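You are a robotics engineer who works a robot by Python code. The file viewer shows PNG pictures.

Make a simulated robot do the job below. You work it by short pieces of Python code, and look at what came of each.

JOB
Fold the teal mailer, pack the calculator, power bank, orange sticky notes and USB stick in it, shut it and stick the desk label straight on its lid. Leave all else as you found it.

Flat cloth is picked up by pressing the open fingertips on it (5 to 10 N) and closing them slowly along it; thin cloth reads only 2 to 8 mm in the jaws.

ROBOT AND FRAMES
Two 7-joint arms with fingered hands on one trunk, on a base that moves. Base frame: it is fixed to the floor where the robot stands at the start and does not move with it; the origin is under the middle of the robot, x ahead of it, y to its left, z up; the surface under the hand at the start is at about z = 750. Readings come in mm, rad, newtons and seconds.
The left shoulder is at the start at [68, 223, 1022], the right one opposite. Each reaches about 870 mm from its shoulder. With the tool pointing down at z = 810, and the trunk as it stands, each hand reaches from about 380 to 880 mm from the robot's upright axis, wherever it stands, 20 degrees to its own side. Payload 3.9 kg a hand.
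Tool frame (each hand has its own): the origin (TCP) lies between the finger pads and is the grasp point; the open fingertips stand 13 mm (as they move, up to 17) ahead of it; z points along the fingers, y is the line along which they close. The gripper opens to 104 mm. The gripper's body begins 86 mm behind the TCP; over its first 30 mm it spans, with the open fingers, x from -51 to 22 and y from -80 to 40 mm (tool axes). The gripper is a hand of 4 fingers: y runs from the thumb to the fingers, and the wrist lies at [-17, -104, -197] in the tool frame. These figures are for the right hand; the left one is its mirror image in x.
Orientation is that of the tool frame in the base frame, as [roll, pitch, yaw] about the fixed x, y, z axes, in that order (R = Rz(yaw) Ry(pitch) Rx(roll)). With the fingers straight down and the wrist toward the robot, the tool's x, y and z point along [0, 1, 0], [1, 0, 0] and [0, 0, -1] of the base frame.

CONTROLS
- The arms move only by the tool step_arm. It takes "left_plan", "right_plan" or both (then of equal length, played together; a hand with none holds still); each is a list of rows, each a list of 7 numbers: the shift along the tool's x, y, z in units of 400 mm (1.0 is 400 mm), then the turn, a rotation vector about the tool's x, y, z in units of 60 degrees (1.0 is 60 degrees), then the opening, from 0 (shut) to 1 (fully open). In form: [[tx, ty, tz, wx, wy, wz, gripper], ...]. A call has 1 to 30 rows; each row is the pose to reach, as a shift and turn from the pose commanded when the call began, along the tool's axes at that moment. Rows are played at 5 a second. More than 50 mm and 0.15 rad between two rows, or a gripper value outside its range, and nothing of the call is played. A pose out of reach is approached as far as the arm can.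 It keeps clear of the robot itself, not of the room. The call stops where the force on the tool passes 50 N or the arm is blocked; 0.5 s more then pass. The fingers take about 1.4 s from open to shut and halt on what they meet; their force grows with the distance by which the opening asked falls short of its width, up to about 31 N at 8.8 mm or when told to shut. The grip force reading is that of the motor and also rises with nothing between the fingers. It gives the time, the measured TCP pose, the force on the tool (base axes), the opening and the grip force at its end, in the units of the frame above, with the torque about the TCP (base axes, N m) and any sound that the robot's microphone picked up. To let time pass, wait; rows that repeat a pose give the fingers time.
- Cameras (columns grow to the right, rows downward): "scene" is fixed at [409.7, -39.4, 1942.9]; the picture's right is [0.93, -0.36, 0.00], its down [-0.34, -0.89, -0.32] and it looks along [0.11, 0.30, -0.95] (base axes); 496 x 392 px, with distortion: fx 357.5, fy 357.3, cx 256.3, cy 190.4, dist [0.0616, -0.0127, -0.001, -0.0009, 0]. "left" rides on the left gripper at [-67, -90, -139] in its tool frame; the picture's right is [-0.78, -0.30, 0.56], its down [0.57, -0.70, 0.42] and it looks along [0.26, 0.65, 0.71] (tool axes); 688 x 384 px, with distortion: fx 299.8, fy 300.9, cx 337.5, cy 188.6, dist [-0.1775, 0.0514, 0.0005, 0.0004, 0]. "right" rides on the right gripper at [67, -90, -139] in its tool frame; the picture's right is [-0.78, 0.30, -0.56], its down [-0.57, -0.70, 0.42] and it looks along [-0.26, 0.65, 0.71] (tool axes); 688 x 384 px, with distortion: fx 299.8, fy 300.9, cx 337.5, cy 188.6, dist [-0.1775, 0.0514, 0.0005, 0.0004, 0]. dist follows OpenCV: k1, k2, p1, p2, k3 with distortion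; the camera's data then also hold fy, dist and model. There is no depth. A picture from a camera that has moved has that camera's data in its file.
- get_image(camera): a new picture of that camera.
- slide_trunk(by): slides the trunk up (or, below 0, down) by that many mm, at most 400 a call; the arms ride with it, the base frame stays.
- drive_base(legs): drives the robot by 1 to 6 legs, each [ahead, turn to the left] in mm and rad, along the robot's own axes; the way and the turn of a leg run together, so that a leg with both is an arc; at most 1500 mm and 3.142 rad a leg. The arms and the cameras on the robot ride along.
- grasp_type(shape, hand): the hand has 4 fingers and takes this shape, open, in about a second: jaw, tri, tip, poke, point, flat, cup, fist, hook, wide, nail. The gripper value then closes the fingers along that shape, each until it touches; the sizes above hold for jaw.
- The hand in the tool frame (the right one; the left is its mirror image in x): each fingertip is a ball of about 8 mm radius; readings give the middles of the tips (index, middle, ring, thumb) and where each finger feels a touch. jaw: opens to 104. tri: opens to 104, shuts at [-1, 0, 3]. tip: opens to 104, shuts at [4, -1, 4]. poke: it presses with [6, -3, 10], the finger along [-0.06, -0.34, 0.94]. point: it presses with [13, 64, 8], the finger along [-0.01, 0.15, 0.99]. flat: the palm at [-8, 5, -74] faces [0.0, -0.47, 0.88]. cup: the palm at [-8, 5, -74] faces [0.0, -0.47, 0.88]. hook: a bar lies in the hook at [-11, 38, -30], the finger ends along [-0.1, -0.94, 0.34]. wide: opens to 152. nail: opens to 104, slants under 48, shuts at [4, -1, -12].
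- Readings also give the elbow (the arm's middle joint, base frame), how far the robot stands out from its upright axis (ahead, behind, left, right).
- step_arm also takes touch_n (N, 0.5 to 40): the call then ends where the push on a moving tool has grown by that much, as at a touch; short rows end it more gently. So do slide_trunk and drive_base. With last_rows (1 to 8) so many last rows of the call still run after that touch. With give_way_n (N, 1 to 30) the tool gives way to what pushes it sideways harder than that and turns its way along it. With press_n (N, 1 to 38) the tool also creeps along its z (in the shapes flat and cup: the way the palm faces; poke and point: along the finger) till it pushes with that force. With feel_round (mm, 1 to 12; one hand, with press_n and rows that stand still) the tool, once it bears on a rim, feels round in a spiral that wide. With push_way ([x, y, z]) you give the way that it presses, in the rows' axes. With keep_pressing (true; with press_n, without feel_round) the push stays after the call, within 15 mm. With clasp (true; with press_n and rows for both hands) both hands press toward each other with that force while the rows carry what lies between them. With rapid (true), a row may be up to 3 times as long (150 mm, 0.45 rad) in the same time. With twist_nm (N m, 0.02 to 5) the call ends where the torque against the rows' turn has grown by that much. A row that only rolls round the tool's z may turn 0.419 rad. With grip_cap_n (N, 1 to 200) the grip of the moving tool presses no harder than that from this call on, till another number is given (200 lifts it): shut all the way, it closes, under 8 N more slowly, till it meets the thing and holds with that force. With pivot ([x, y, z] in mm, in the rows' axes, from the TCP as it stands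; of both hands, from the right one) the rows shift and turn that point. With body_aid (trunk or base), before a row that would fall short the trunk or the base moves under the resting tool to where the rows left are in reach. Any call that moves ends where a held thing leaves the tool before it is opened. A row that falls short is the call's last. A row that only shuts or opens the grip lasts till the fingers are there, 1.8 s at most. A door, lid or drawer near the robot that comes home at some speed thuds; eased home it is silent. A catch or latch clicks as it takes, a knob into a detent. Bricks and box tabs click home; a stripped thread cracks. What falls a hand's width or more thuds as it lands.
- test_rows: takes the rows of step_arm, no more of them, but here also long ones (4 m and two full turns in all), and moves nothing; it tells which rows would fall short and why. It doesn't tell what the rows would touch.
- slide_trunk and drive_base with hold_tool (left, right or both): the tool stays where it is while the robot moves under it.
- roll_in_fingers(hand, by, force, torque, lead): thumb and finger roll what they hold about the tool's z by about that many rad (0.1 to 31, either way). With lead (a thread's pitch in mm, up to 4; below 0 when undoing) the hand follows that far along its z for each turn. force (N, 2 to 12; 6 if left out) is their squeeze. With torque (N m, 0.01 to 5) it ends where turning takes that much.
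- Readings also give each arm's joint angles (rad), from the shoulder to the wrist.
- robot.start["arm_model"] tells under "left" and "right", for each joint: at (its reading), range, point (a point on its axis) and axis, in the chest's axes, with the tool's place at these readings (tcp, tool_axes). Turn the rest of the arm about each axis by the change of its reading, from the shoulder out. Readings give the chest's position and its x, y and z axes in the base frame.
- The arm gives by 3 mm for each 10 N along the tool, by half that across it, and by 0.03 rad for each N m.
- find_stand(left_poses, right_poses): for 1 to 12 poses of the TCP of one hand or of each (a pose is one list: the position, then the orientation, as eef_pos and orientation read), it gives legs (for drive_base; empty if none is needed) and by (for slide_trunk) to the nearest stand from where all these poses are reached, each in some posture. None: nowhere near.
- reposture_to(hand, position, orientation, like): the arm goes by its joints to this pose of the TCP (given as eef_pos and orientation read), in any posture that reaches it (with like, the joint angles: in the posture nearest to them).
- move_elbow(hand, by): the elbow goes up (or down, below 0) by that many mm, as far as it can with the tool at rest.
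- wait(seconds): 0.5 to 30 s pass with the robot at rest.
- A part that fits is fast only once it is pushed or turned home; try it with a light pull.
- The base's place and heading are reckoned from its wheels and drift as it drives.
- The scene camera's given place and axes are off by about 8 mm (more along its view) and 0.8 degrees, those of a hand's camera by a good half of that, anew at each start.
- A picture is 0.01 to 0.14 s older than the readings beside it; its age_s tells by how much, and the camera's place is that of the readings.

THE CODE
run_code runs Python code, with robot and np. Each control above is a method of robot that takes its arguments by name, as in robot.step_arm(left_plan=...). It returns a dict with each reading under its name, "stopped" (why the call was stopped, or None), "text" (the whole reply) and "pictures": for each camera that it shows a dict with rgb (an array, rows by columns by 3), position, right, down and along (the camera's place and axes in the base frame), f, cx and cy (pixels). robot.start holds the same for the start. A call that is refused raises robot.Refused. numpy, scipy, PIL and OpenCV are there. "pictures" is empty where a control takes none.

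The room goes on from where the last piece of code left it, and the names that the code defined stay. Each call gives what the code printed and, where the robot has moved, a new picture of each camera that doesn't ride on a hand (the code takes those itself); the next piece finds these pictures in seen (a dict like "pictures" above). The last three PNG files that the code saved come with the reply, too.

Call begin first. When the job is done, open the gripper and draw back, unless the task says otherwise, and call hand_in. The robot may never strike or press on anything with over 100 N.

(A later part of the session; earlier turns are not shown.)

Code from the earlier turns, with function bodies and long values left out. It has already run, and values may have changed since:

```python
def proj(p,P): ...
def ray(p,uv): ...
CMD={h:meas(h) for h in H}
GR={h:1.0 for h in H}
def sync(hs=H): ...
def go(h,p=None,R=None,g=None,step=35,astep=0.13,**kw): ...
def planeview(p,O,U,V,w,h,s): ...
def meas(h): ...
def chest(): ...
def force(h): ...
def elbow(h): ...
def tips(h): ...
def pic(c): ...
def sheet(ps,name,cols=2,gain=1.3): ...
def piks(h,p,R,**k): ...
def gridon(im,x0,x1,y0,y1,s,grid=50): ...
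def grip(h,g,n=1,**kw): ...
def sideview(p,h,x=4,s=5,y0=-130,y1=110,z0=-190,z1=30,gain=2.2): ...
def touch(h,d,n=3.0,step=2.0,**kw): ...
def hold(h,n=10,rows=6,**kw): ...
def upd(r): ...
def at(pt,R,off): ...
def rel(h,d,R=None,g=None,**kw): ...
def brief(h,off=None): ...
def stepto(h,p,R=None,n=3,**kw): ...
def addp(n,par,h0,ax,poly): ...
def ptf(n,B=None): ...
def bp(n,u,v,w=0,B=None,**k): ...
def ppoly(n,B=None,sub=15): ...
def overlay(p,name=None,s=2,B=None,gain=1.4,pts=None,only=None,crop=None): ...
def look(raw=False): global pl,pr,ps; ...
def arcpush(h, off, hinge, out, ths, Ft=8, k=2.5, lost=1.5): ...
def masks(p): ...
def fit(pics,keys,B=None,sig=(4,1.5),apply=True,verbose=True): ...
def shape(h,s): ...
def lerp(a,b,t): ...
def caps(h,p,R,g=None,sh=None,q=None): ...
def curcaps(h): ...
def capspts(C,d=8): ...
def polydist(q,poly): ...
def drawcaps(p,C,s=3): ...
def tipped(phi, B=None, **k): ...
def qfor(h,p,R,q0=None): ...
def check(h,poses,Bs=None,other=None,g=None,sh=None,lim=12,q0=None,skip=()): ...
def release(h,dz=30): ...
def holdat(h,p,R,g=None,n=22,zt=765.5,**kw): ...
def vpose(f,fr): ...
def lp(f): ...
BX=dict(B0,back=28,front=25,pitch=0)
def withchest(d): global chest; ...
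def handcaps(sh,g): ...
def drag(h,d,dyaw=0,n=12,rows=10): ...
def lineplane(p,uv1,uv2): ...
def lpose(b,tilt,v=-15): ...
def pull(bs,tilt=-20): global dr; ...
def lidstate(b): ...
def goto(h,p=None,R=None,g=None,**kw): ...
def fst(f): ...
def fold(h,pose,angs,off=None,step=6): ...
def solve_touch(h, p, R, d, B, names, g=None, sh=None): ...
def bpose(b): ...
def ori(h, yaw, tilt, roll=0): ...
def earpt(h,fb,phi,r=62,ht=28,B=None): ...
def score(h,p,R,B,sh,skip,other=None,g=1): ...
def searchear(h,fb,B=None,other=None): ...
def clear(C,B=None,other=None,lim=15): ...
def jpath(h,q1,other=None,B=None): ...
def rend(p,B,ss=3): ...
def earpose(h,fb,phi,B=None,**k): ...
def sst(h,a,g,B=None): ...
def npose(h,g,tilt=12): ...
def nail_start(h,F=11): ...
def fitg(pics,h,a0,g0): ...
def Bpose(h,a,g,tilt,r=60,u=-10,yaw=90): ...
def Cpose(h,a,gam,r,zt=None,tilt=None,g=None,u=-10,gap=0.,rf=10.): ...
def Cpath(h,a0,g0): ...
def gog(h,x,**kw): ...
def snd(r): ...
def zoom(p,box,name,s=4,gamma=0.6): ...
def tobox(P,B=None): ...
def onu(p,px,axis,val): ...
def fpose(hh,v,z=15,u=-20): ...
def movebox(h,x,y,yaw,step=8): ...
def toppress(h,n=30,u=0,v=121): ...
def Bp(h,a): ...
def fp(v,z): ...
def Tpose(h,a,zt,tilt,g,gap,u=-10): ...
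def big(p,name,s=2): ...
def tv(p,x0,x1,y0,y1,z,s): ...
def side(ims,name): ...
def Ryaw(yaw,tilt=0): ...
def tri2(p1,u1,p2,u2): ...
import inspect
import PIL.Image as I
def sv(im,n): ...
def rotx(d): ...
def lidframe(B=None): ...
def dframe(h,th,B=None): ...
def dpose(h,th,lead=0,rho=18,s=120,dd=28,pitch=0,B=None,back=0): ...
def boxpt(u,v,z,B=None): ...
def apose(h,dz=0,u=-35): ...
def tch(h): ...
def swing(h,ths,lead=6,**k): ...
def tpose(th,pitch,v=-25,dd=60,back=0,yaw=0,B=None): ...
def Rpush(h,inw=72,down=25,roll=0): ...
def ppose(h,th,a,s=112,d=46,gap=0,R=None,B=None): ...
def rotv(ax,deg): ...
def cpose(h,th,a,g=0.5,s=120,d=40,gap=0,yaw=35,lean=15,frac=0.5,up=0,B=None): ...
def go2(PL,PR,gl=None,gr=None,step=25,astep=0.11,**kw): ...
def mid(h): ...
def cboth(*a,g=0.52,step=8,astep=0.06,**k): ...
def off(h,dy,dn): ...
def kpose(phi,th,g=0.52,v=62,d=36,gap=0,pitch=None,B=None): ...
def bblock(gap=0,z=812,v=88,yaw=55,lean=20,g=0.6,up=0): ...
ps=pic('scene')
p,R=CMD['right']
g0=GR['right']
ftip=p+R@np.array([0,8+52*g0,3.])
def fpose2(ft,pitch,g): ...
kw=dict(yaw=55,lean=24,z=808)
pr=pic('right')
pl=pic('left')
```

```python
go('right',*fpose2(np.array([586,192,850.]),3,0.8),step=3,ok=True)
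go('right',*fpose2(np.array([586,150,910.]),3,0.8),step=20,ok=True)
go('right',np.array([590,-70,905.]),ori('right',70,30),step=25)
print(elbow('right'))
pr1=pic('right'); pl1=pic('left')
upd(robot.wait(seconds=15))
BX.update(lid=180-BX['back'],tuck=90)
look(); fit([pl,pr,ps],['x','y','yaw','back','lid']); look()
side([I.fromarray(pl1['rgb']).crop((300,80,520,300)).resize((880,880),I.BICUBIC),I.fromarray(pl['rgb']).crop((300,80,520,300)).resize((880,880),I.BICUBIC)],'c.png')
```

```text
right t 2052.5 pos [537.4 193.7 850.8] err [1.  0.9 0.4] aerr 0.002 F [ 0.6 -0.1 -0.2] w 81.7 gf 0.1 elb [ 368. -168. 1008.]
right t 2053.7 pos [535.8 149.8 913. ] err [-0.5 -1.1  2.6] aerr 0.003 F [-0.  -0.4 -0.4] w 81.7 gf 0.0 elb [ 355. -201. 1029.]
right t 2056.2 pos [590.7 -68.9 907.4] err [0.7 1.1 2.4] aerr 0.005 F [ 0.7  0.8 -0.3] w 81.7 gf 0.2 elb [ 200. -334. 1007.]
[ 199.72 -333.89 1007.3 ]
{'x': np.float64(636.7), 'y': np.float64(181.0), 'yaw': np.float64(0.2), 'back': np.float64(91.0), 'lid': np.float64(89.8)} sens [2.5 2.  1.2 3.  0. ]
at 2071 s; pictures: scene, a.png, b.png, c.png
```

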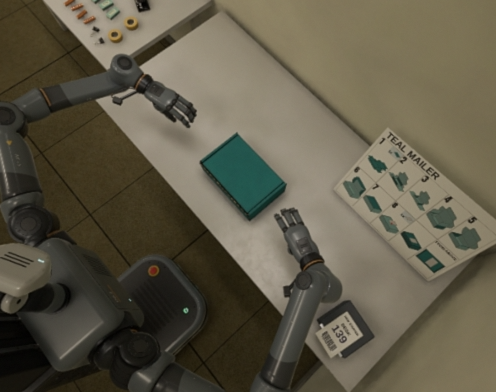

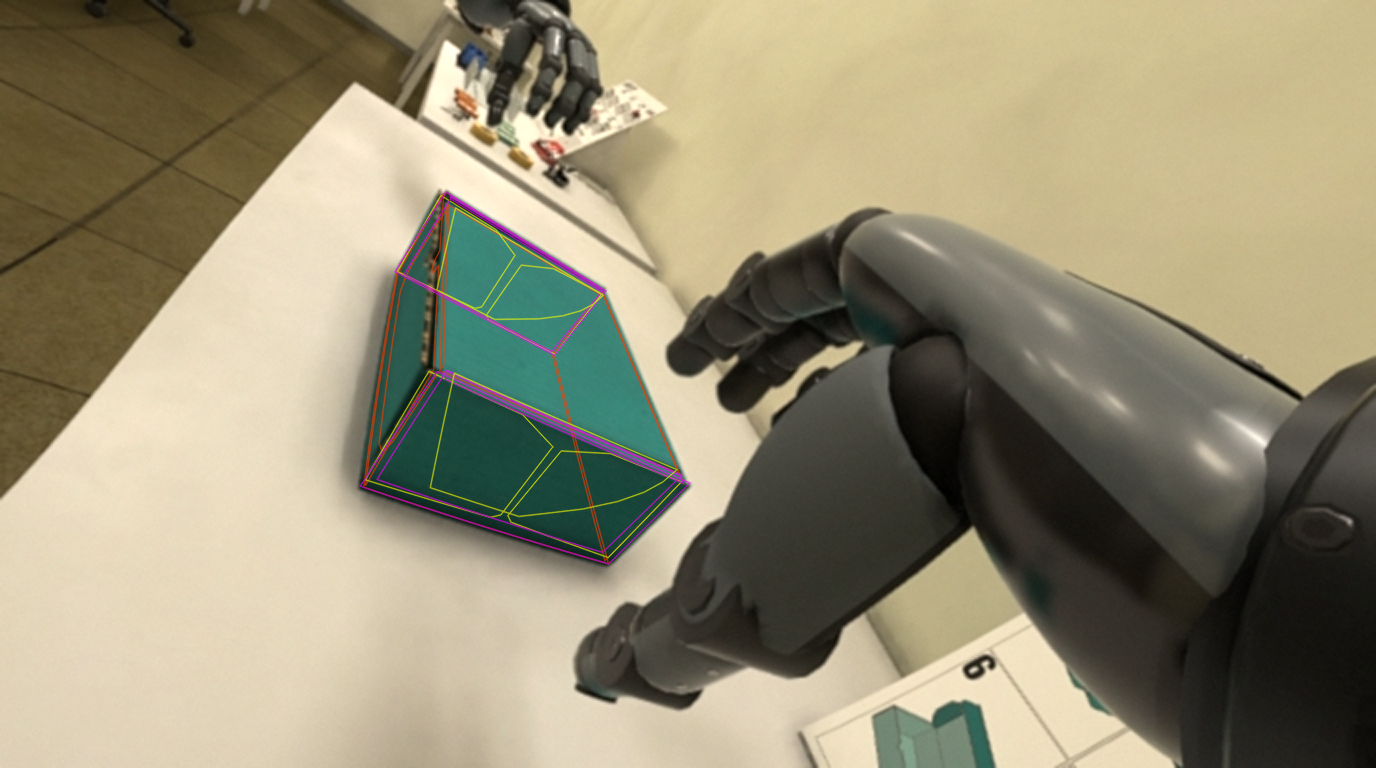

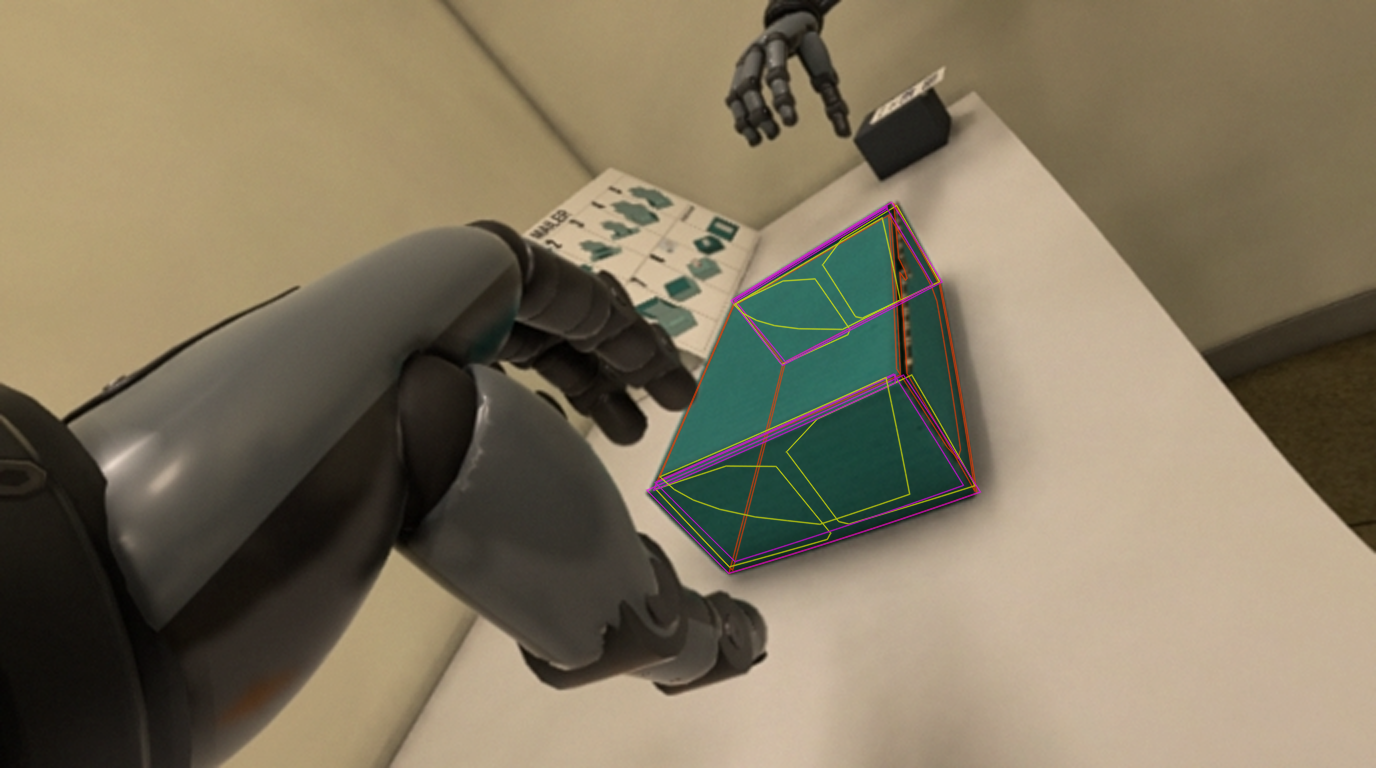

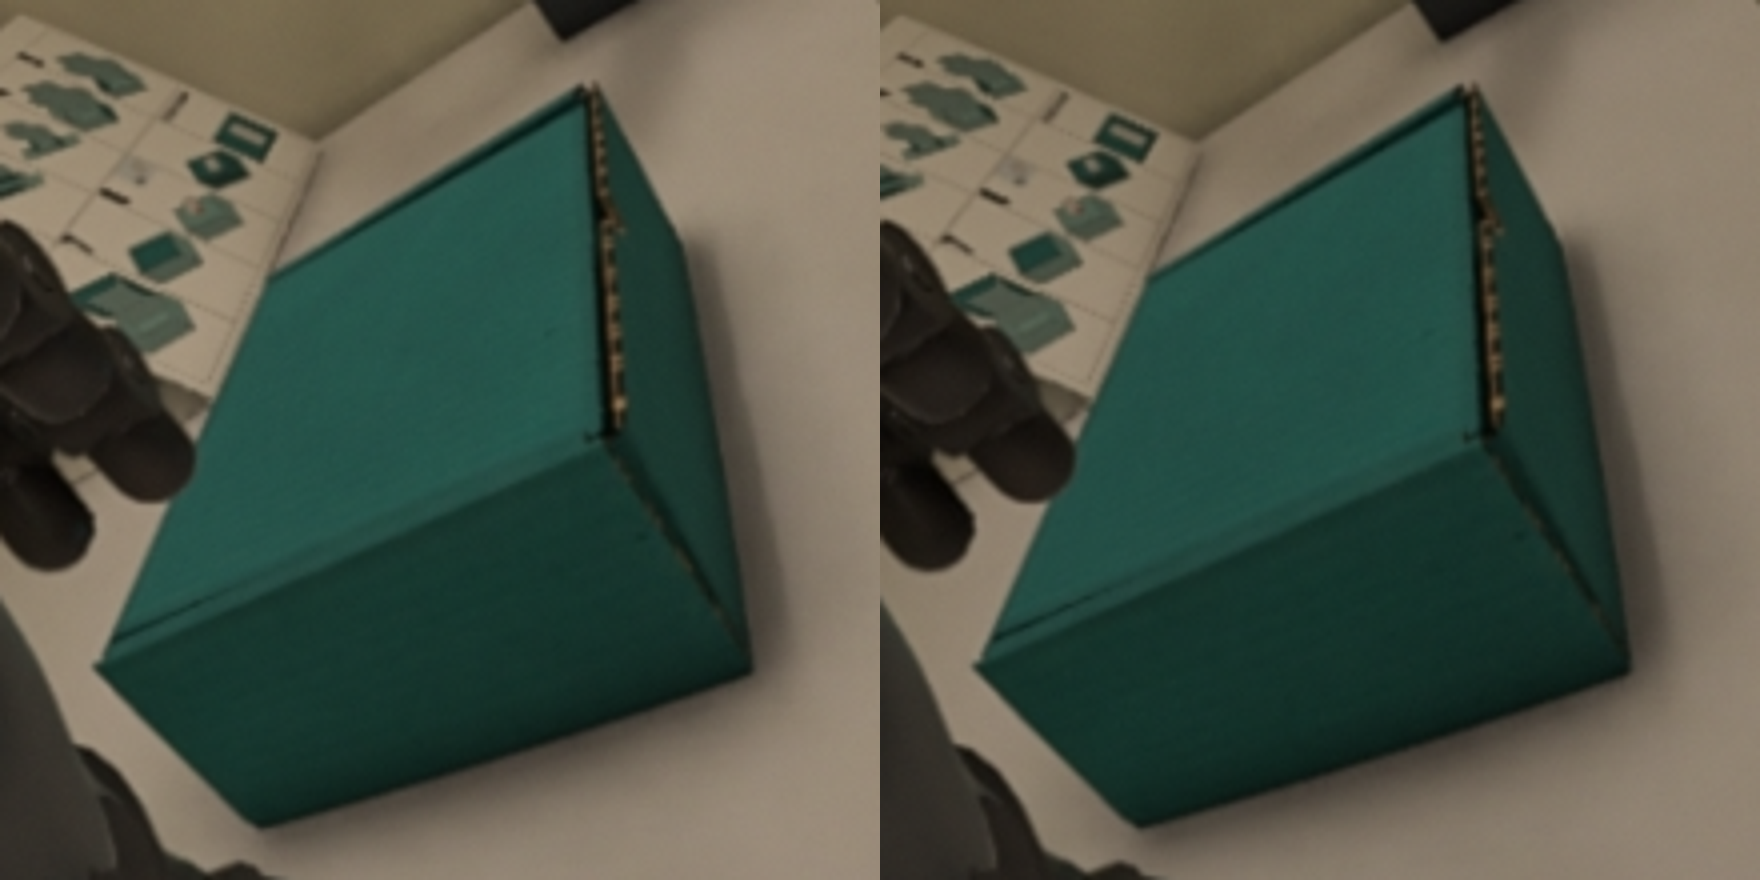

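```python
P=[(np.array([620,-130,960.]),ori('right',30,20)),(np.array([690,-260,960.]),Ryaw(0,25))]
check('right',P,g=0.8,sh='jaw',lim=40)
for p_,R_ in P: go('right',p_,R_)
print(elbow('right'))
pr=pic('right'); big(pr,'a.png'); pS=pr
```

```text
0 [ 620. -130.  960.] ik 0 m 0.51 []
1 [ 690. -260.  960.] ik 0 m 0.70 []
right t 2072.8 pos [ 619.7 -127.8  962.4] err [-0.3  2.2  2.4] aerr 0.002 F [ 0.2  0.2 -0.6] w 81.7 gf 0.1 elb [ 153. -340. 1075.]
right t 2074.3 pos [ 687.5 -258.6  960.1] err [-2.5  1.4  0.1] aerr 0.006 F [ 0.  -0.2  0.2] w 81.7 gf 0.1 elb [ 165. -343. 1053.]
[ 164.68 -342.78 1052.9 ]
at 2074 s; pictures: scene, a.png
```

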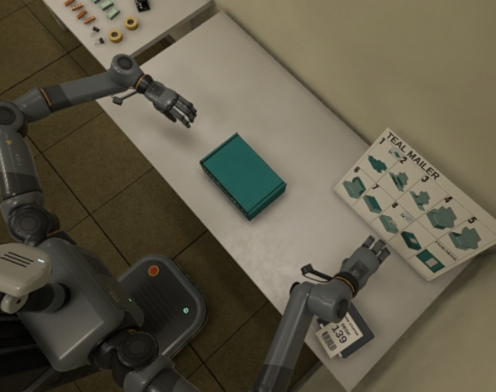

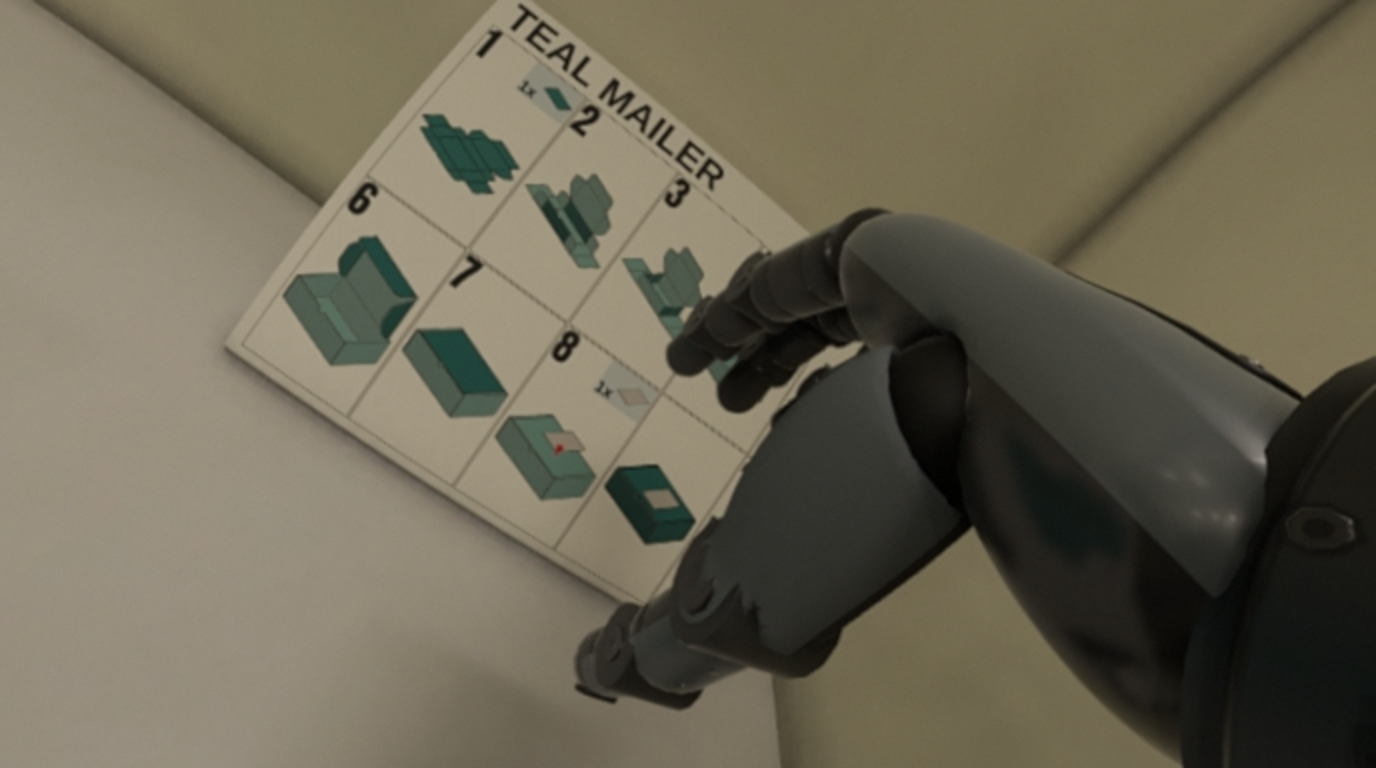

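```python
P=[(np.array([760,-400,930.]),Ryaw(-15,25))]
check('right',P,g=0.8,sh='jaw',lim=50)
for p_,R_ in P: go('right',p_,R_,step=25)
print(elbow('right'))
pr=pic('right'); big(pr,'a.png'); pS2=pr
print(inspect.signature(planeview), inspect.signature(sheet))
```

```text
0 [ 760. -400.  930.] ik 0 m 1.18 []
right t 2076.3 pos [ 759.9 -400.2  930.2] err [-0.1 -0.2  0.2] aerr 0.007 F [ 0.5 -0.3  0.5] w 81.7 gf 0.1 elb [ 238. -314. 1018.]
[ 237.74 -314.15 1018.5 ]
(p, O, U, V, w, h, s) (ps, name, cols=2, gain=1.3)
at 2076 s; pictures: scene, a.png
```

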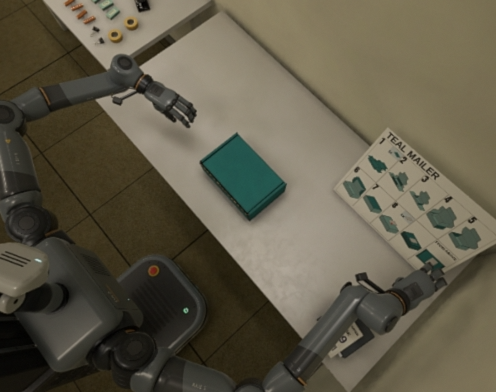

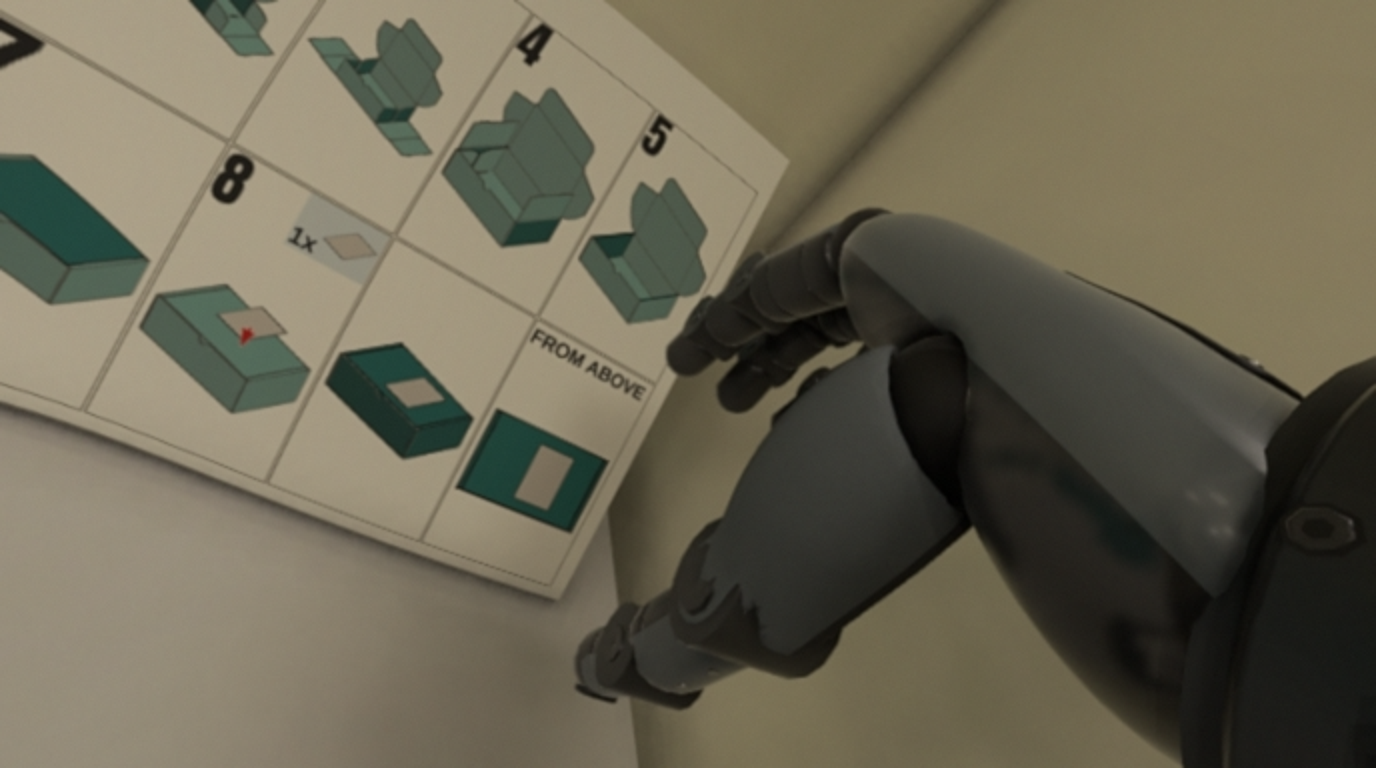

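```python
import cv2
def und(p,uv):
    d=ray(p,np.array(uv,float)); d=d[1] if isinstance(d,tuple) else d
    Rc=np.array([p['right'],p['down'],p['along']]) if 'right' in p else None
    return d
Kc=np.array([[299.8,0,337.5],[0,300.9,188.6],[0,0,1]]); Dc=np.array([-0.1775,0.0514,0.0005,0.0004,0])
def un(pts): return cv2.undistortPoints((np.array(pts,np.float64).reshape(-1,1,2)+0.5)/2-0.5,Kc,Dc,P=Kc).reshape(-1,2)
bx=un([(497,409),(607,461),(571,532),(457,487)])
Hm=cv2.getPerspectiveTransform(bx.astype(np.float32),np.float32([[-126,-83],[126,-83],[126,83],[-126,83]]))
print(cv2.perspectiveTransform(un([(541,445),(573,459),(547,511),(514,497)]).reshape(-1,1,2),Hm).reshape(-1,2))
img=cv2.undistort(pS2['rgb'],Kc,Dc)
T_=np.array([[3,0,500],[0,3,350],[0,0,1.]])
I.fromarray(np.clip(cv2.warpPerspective(img,T_@Hm,(1000,700),flags=cv2.INTER_CUBIC)*1.5,0,255).astype('uint8')).save('b.png')
P=[(np.array([620,-330,1000.]),Ryaw(-15,10)),(np.array([470,-330,960.]),Ryaw(-10,10))]
check('right',P,g=0.8,sh='jaw',lim=50)
for dx in [-100,-200]:
    withchest(np.array([dx,0,0.])); print(dx); piks('right',np.array([440,-400,838.]),Ryaw(0,90)); print(' t60'); piks('right',np.array([440,-400,838.]),Ryaw(0,65))
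withchest(np.zeros(3))
```

```text
[[-16.52 -56.27]
 [ 56.76 -57.48]
 [ 57.63  60.56]
 [-17.35  59.23]]
0 [ 620. -330. 1000.] ik 0 m 0.75 []
1 [ 470. -330.  960.] ik 0 m 0.12 []
-100
[-0.27  0.74  0.19  1.56  0.54  0.8   0.29] m 0.88 elb [ -69. -268.  787.] wr [ 243. -417.  734.]
[-0.14  0.48  0.4   1.47  0.    0.79  0.63] m 0.88 elb [ -38. -213.  743.] wr [ 243. -417.  734.]
[-0.34  1.24 -0.17  1.64  1.24  1.11 -0.05] m 0.81 elb [ -60. -342.  897.] wr [ 243. -417.  734.]
[ 0.08  0.23  0.75  1.36 -0.62  0.93  0.98] m 0.63 elb [  22. -153.  721.] wr [ 243. -417.  734.]
[ 0.26  1.65 -1.12  1.69  1.69  1.52 -0.09] m 0.48 elb [  19. -357.  999.] wr [ 243. -417.  734.]
[ 0.36  0.03  1.31  1.68  1.85 -1.17 -1.56] m 0.43 elb [ 91. -99. 729.] wr [ 243. -417.  734.]
[-0.29  1.21 -0.04  1.28 -2.13 -1.1  -2.78] m 0.22 elb [ -51. -341.  892.] wr [ 244. -417.  734.]
 t60
[-0.28  0.62  0.46  1.63 -0.52  0.42  1.25] m 0.87 elb [ -77. -247.  771.] wr [ 218. -417.  826.]
[-0.38  0.77  0.35  1.73  0.03  0.31  0.84] m 0.77 elb [ -99. -276.  803.] wr [ 218. -417.  827.]
[-0.5   0.95  0.31  1.85  0.73  0.29  0.28] m 0.66 elb [-115. -306.  849.] wr [ 218. -417.  827.]
[ 0.12  0.16  0.98  1.94  1.39 -0.94 -1.01] m 0.56 elb [  30. -139.  718.] wr [ 218. -417.  827.]
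[ 0.64  1.98 -1.48  1.95  1.82  1.08 -0.06] m 0.56 elb [  -8. -345. 1088.] wr [ 218. -417.  827.]
[-0.64  1.33  0.35  1.55 -2.26 -0.55 -2.6 ] m 0.40 elb [ -95. -349.  950.] wr [ 218. -417.  826.]
[ 0.24  1.94 -1.13  1.56 -1.5  -1.08 -2.8 ] m 0.20 elb [  -3. -347. 1079.] wr [ 218. -417.  826.]
[ 2.9   1.88  2.51  1.83  1.79  1.11 -0.05] m 0.06 elb [   2. -341. 1095.] wr [ 218. -417.  827.]
-200
[ 0.08  0.82 -0.04  1.25  0.65  0.83  0.23] m 1.18 elb [ -72. -278.  800.] wr [ 243. -417.  734.]
[ 0.11  1.12 -0.4   1.32  1.17  1.01  0.02] m 1.00 elb [ -70. -323.  864.] wr [ 243. -417.  734.]
[0.16 0.57 0.25 1.15 0.1  0.81 0.52] m 0.97 elb [ -48. -229.  764.] wr [ 243. -417.  734.]
[ 0.45  1.39 -1.06  1.36  1.61  1.29 -0.05] m 0.72 elb [ -32. -341.  941.] wr [ 243. -417.  734.]
[ 0.59  0.15  1.32  1.36  1.73 -1.16 -1.74] m 0.55 elb [  54. -121.  768.] wr [ 243. -417.  734.]
[ 0.26  1.24 -0.59  0.95 -1.98 -1.14 -2.76] m 0.24 elb [ -45. -333.  899.] wr [ 244. -417.  734.]
 t60
[-0.05  0.86  0.15  1.48  0.2   0.26  0.67] m 1.03 elb [-107. -291.  808.] wr [ 218. -417.  827.]
[ 0.09  0.6   0.42  1.31 -0.77  0.46  1.33] m 1.00 elb [ -71. -240.  766.] wr [ 218. -417.  826.]
[-0.13  1.08  0.05  1.61  1.05  0.27  0.03] m 0.90 elb [-121. -326.  858.] wr [ 218. -417.  827.]
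[ 0.71  1.73 -1.34  1.67  1.85  0.87 -0.09] m 0.84 elb [ -58. -351. 1037.] wr [ 218. -417.  827.]
[ 0.39  0.21  0.95  1.66  1.25 -0.9  -1.11] m 0.62 elb [  10. -144.  747.] wr [ 218. -417.  827.]
[-0.01  1.46 -0.26  1.27 -2.1  -0.57 -2.65] m 0.35 elb [ -94. -356.  954.] wr [ 218. -417.  826.]
[ 0.27  1.63 -0.79  1.27 -1.77 -0.74 -2.75] m 0.26 elb [ -71. -356.  999.] wr [ 218. -417.  826.]
at 2076 s; pictures: b.png
```

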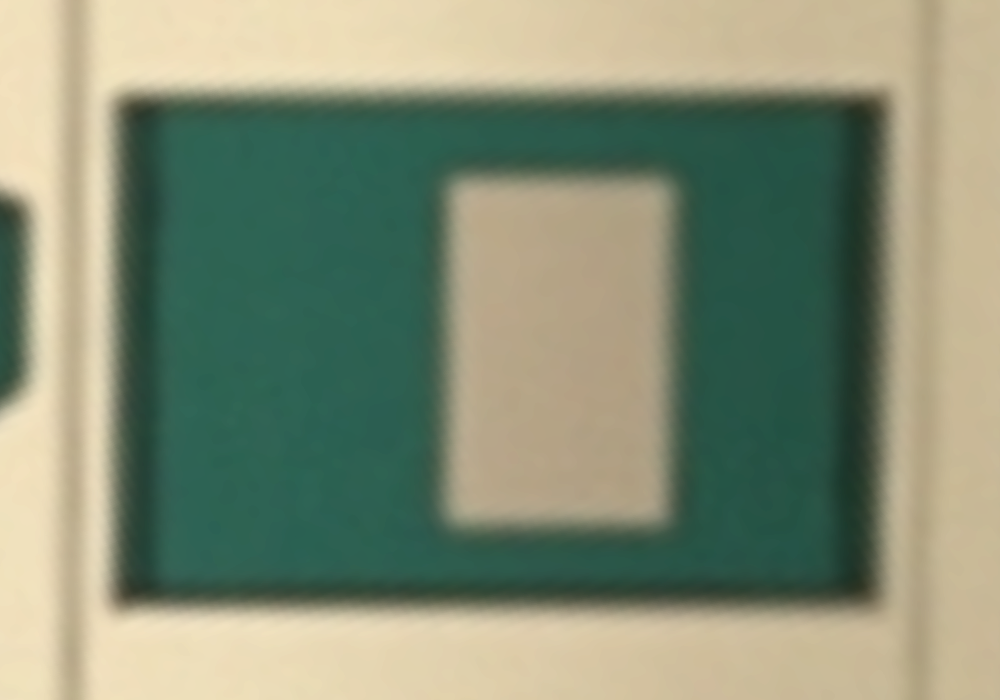

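```python
go('right',np.array([680,-330,1000.]),Ryaw(-10,15))
r=robot.drive_base(legs=[[-130,0]]); upd(r); print(r['stopped']); sync()
print(chest()[0],meas('right')[0],meas('left')[0])
go('right',np.array([500,-420,950.]),Ryaw(-10,5)); print(elbow('right'))
pA=pic('right'); big(pA,'a.png')
go('right',np.array([420,-430,900.]),Ryaw(-10,25)); print(elbow('right'))
pB=pic('right'); big(pB,'b.png')
```

```text
right t 2077.5 pos [ 679.1 -328.3 1001. ] err [-0.9  1.7  1. ] aerr 0.005 F [0.5 0.  0.7] w 81.7 gf 0.1 elb [ 192. -334. 1066.]
None
[-128.73  149.98  995.1 ] [ 548.85 -332.68  998.3 ] [458.5  426.22 899.2 ]
right t 2080.1 pos [ 497.2 -420.7  951. ] err [-2.8 -0.7  1. ] aerr 0.004 F [ 0.8  0.  -0.5] w 81.7 gf 0.1 elb [  35. -347. 1068.]
[  35.11 -346.97 1067.5 ]
right t 2081.5 pos [ 419.7 -427.4  900.7] err [-0.3  2.6  0.7] aerr 0.004 F [ 0.4  0.7 -0.1] w 81.7 gf 0.0 elb [ -91. -330. 1126.]
[ -90.56 -329.88 1125.8 ]
at 2081 s; pictures: scene, a.png, b.png
```

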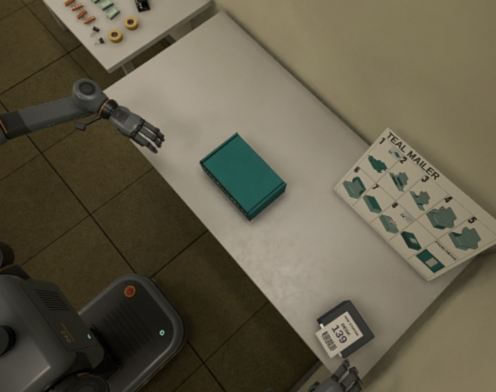

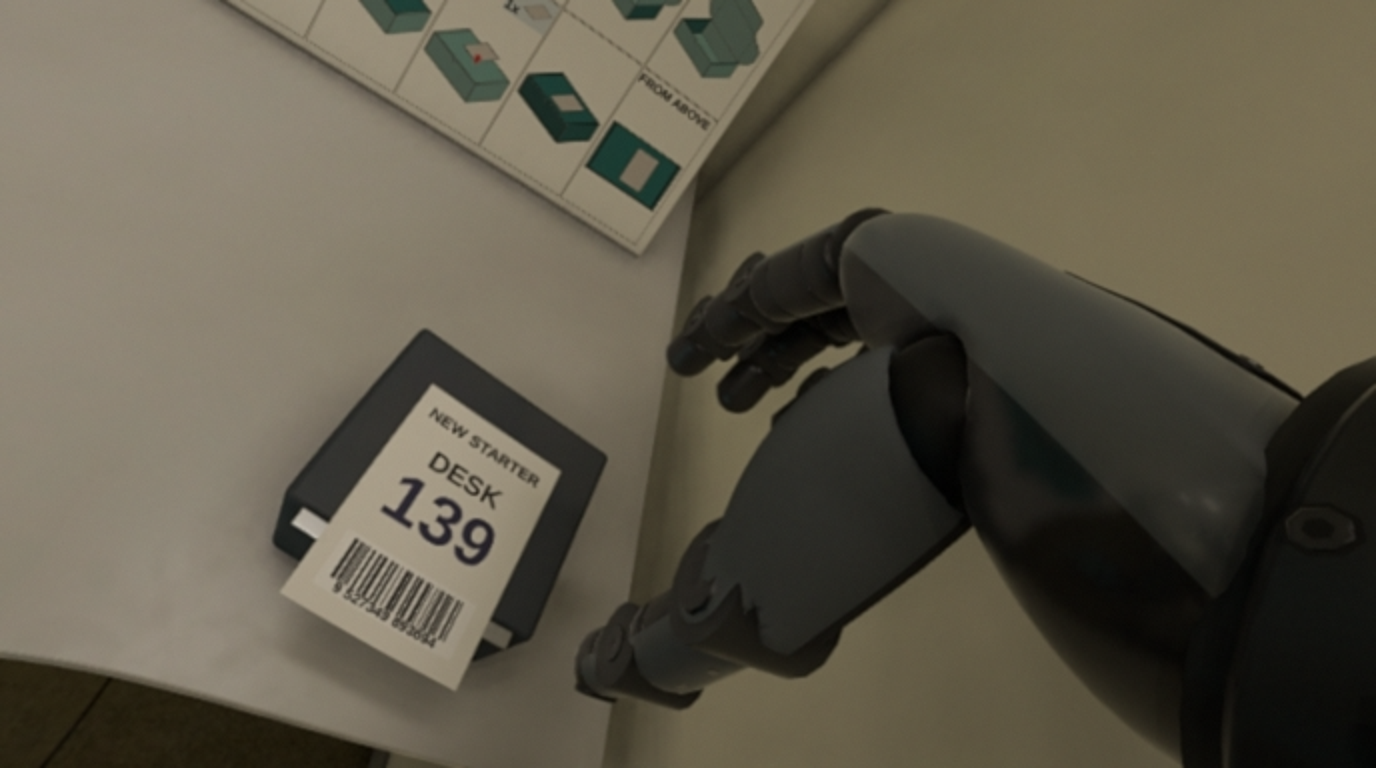

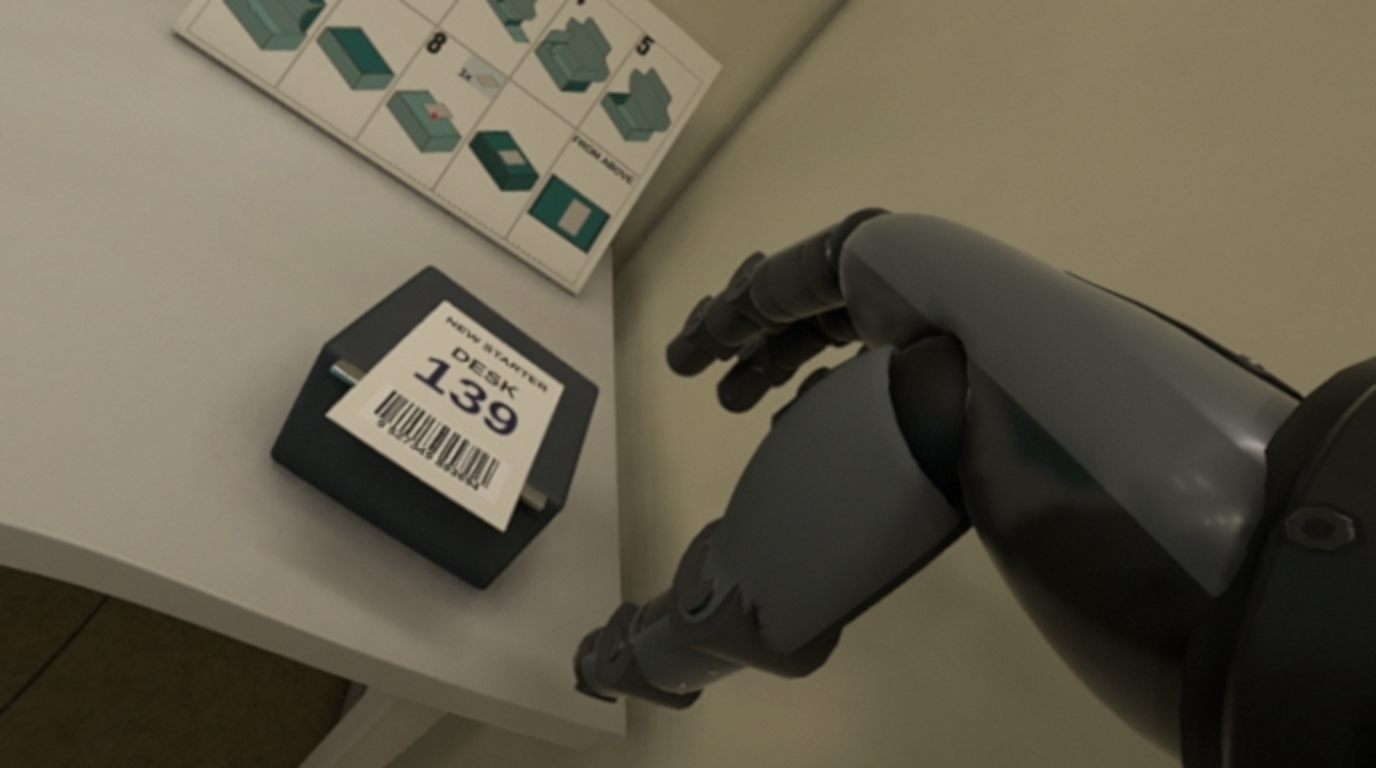

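```python
cA={'TL':(433,383),'TR':(561,470),'BR':(456,690),'BL':(280,592)}
cB={'TL':(444,301),'TR':(564,384),'BR':(505,531),'BL':(326,415)}
for k in cA:
    print(k, tri2(pA,np.array(cA[k])/2,pB,np.array(cB[k])/2))
import inspect
look()
```

```text
TL (array([ 579.1, -357. ,  825.4]), 0.6)
TR (array([ 563.8, -430.8,  829.1]), 0.5)
BR (array([ 452.7, -412. ,  826.7]), 0.0)
BL (array([ 466.1, -337.1,  825.5]), 0.2)
at 2081 s; pictures: a.png, b.png, c.png
```

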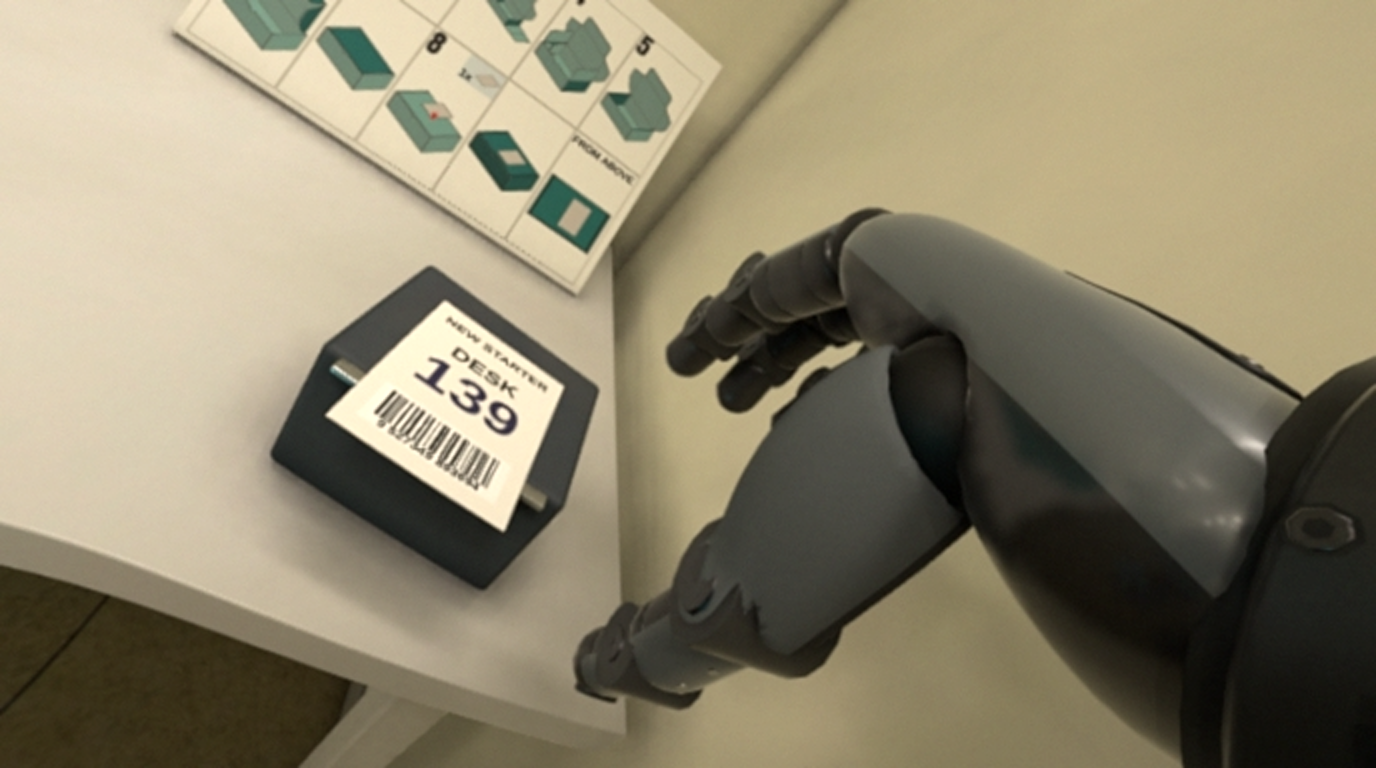

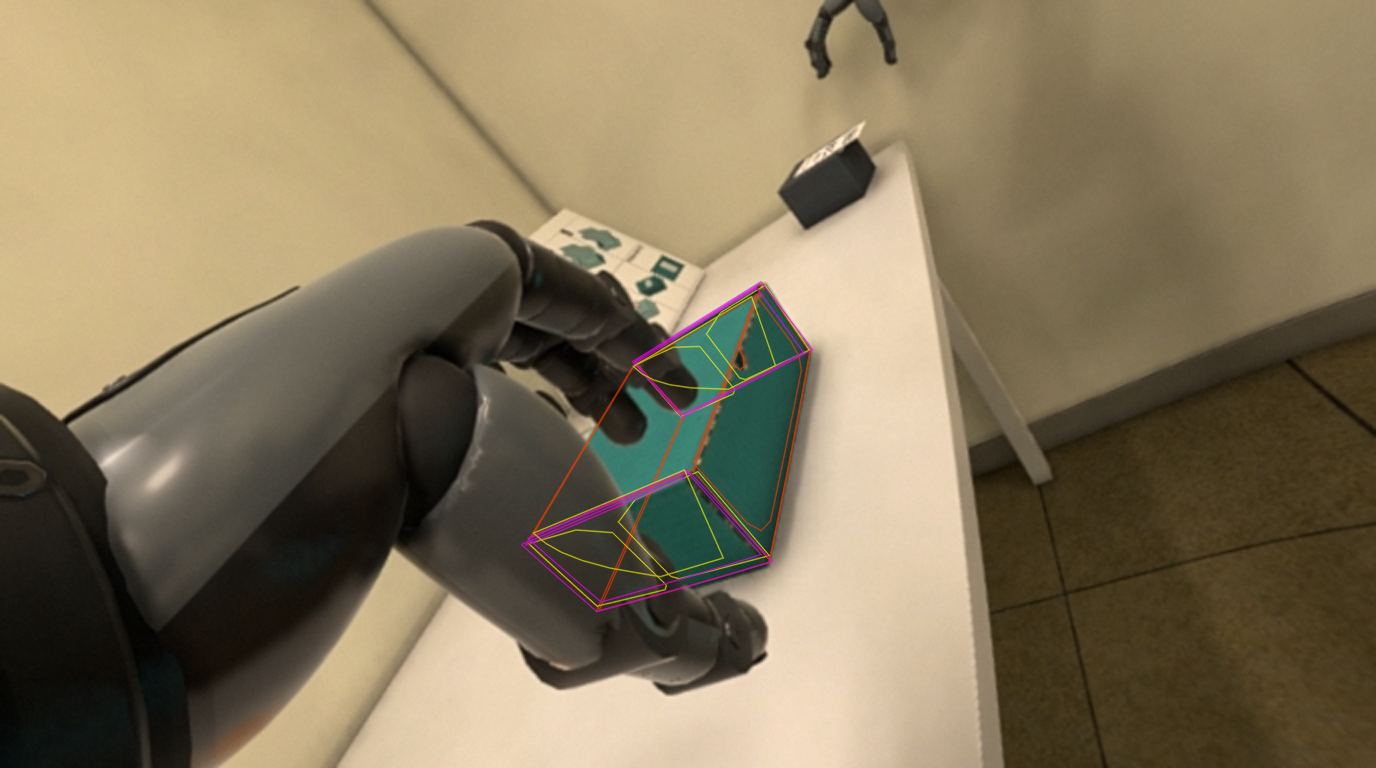

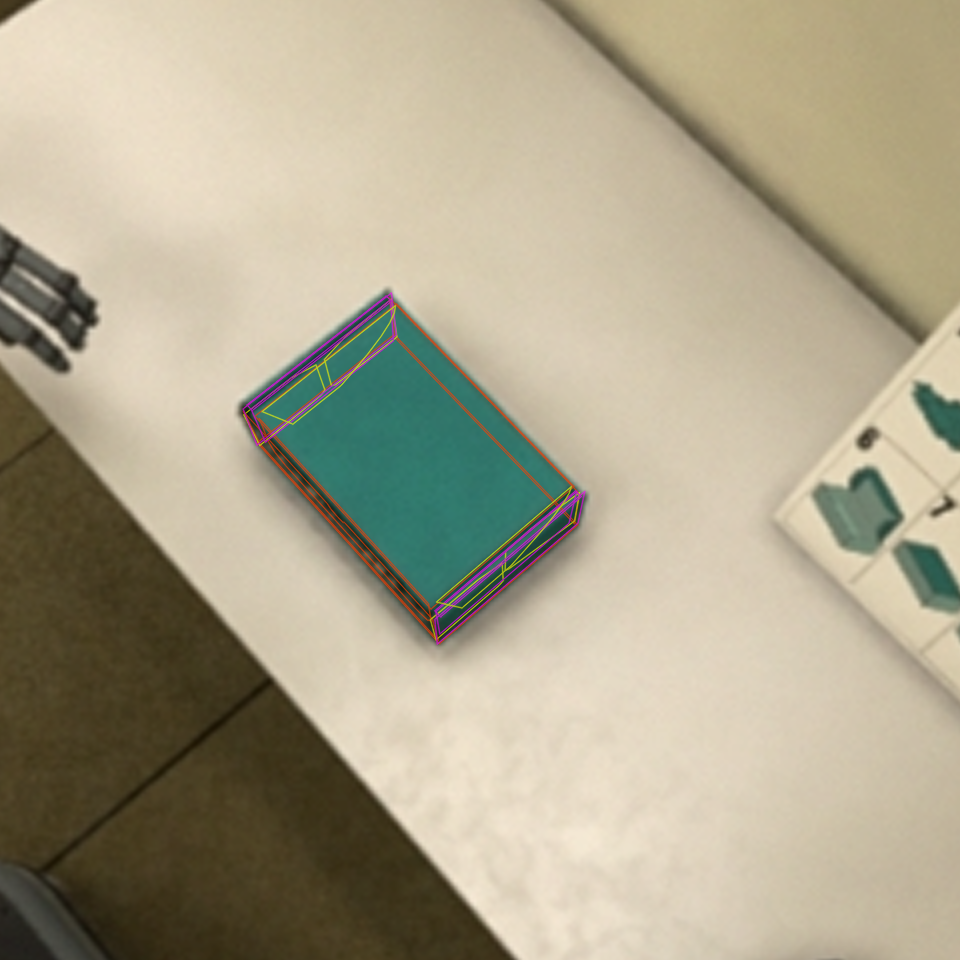

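```python
zoom(pl,(370,45,460,125),'a.png',s=10,gamma=0.6)
zoom(pA,(110,170,330,384),'b.png',s=5,gamma=0.5)
zoom(pB,(120,120,320,310),'c.png',s=5,gamma=0.5)
print(pl['position'],pA['position'],pB['position'])
for P in [(579.1,-357,825.4),(563.8,-430.8,829.1),(452.7,-412,826.7),(466.1,-337.1,825.5)]:
    print(proj(pl,np.array([P])),proj(ps,np.array([P])))
```

```text
[352.2  539.51 974.45] [ 411.2  -339.54 1076.89] [ 297.33 -340.79  985.43]
[[396.97  87.24]] [[346.22 311.15]]
[[402.76  77.2 ]] [[361.64 335.52]]
[[433.22  58.34]] [[329.61 358.08]]
[[429.22  66.65]] [[314.22 332.89]]
at 2081 s; pictures: a.png, b.png, c.png
```

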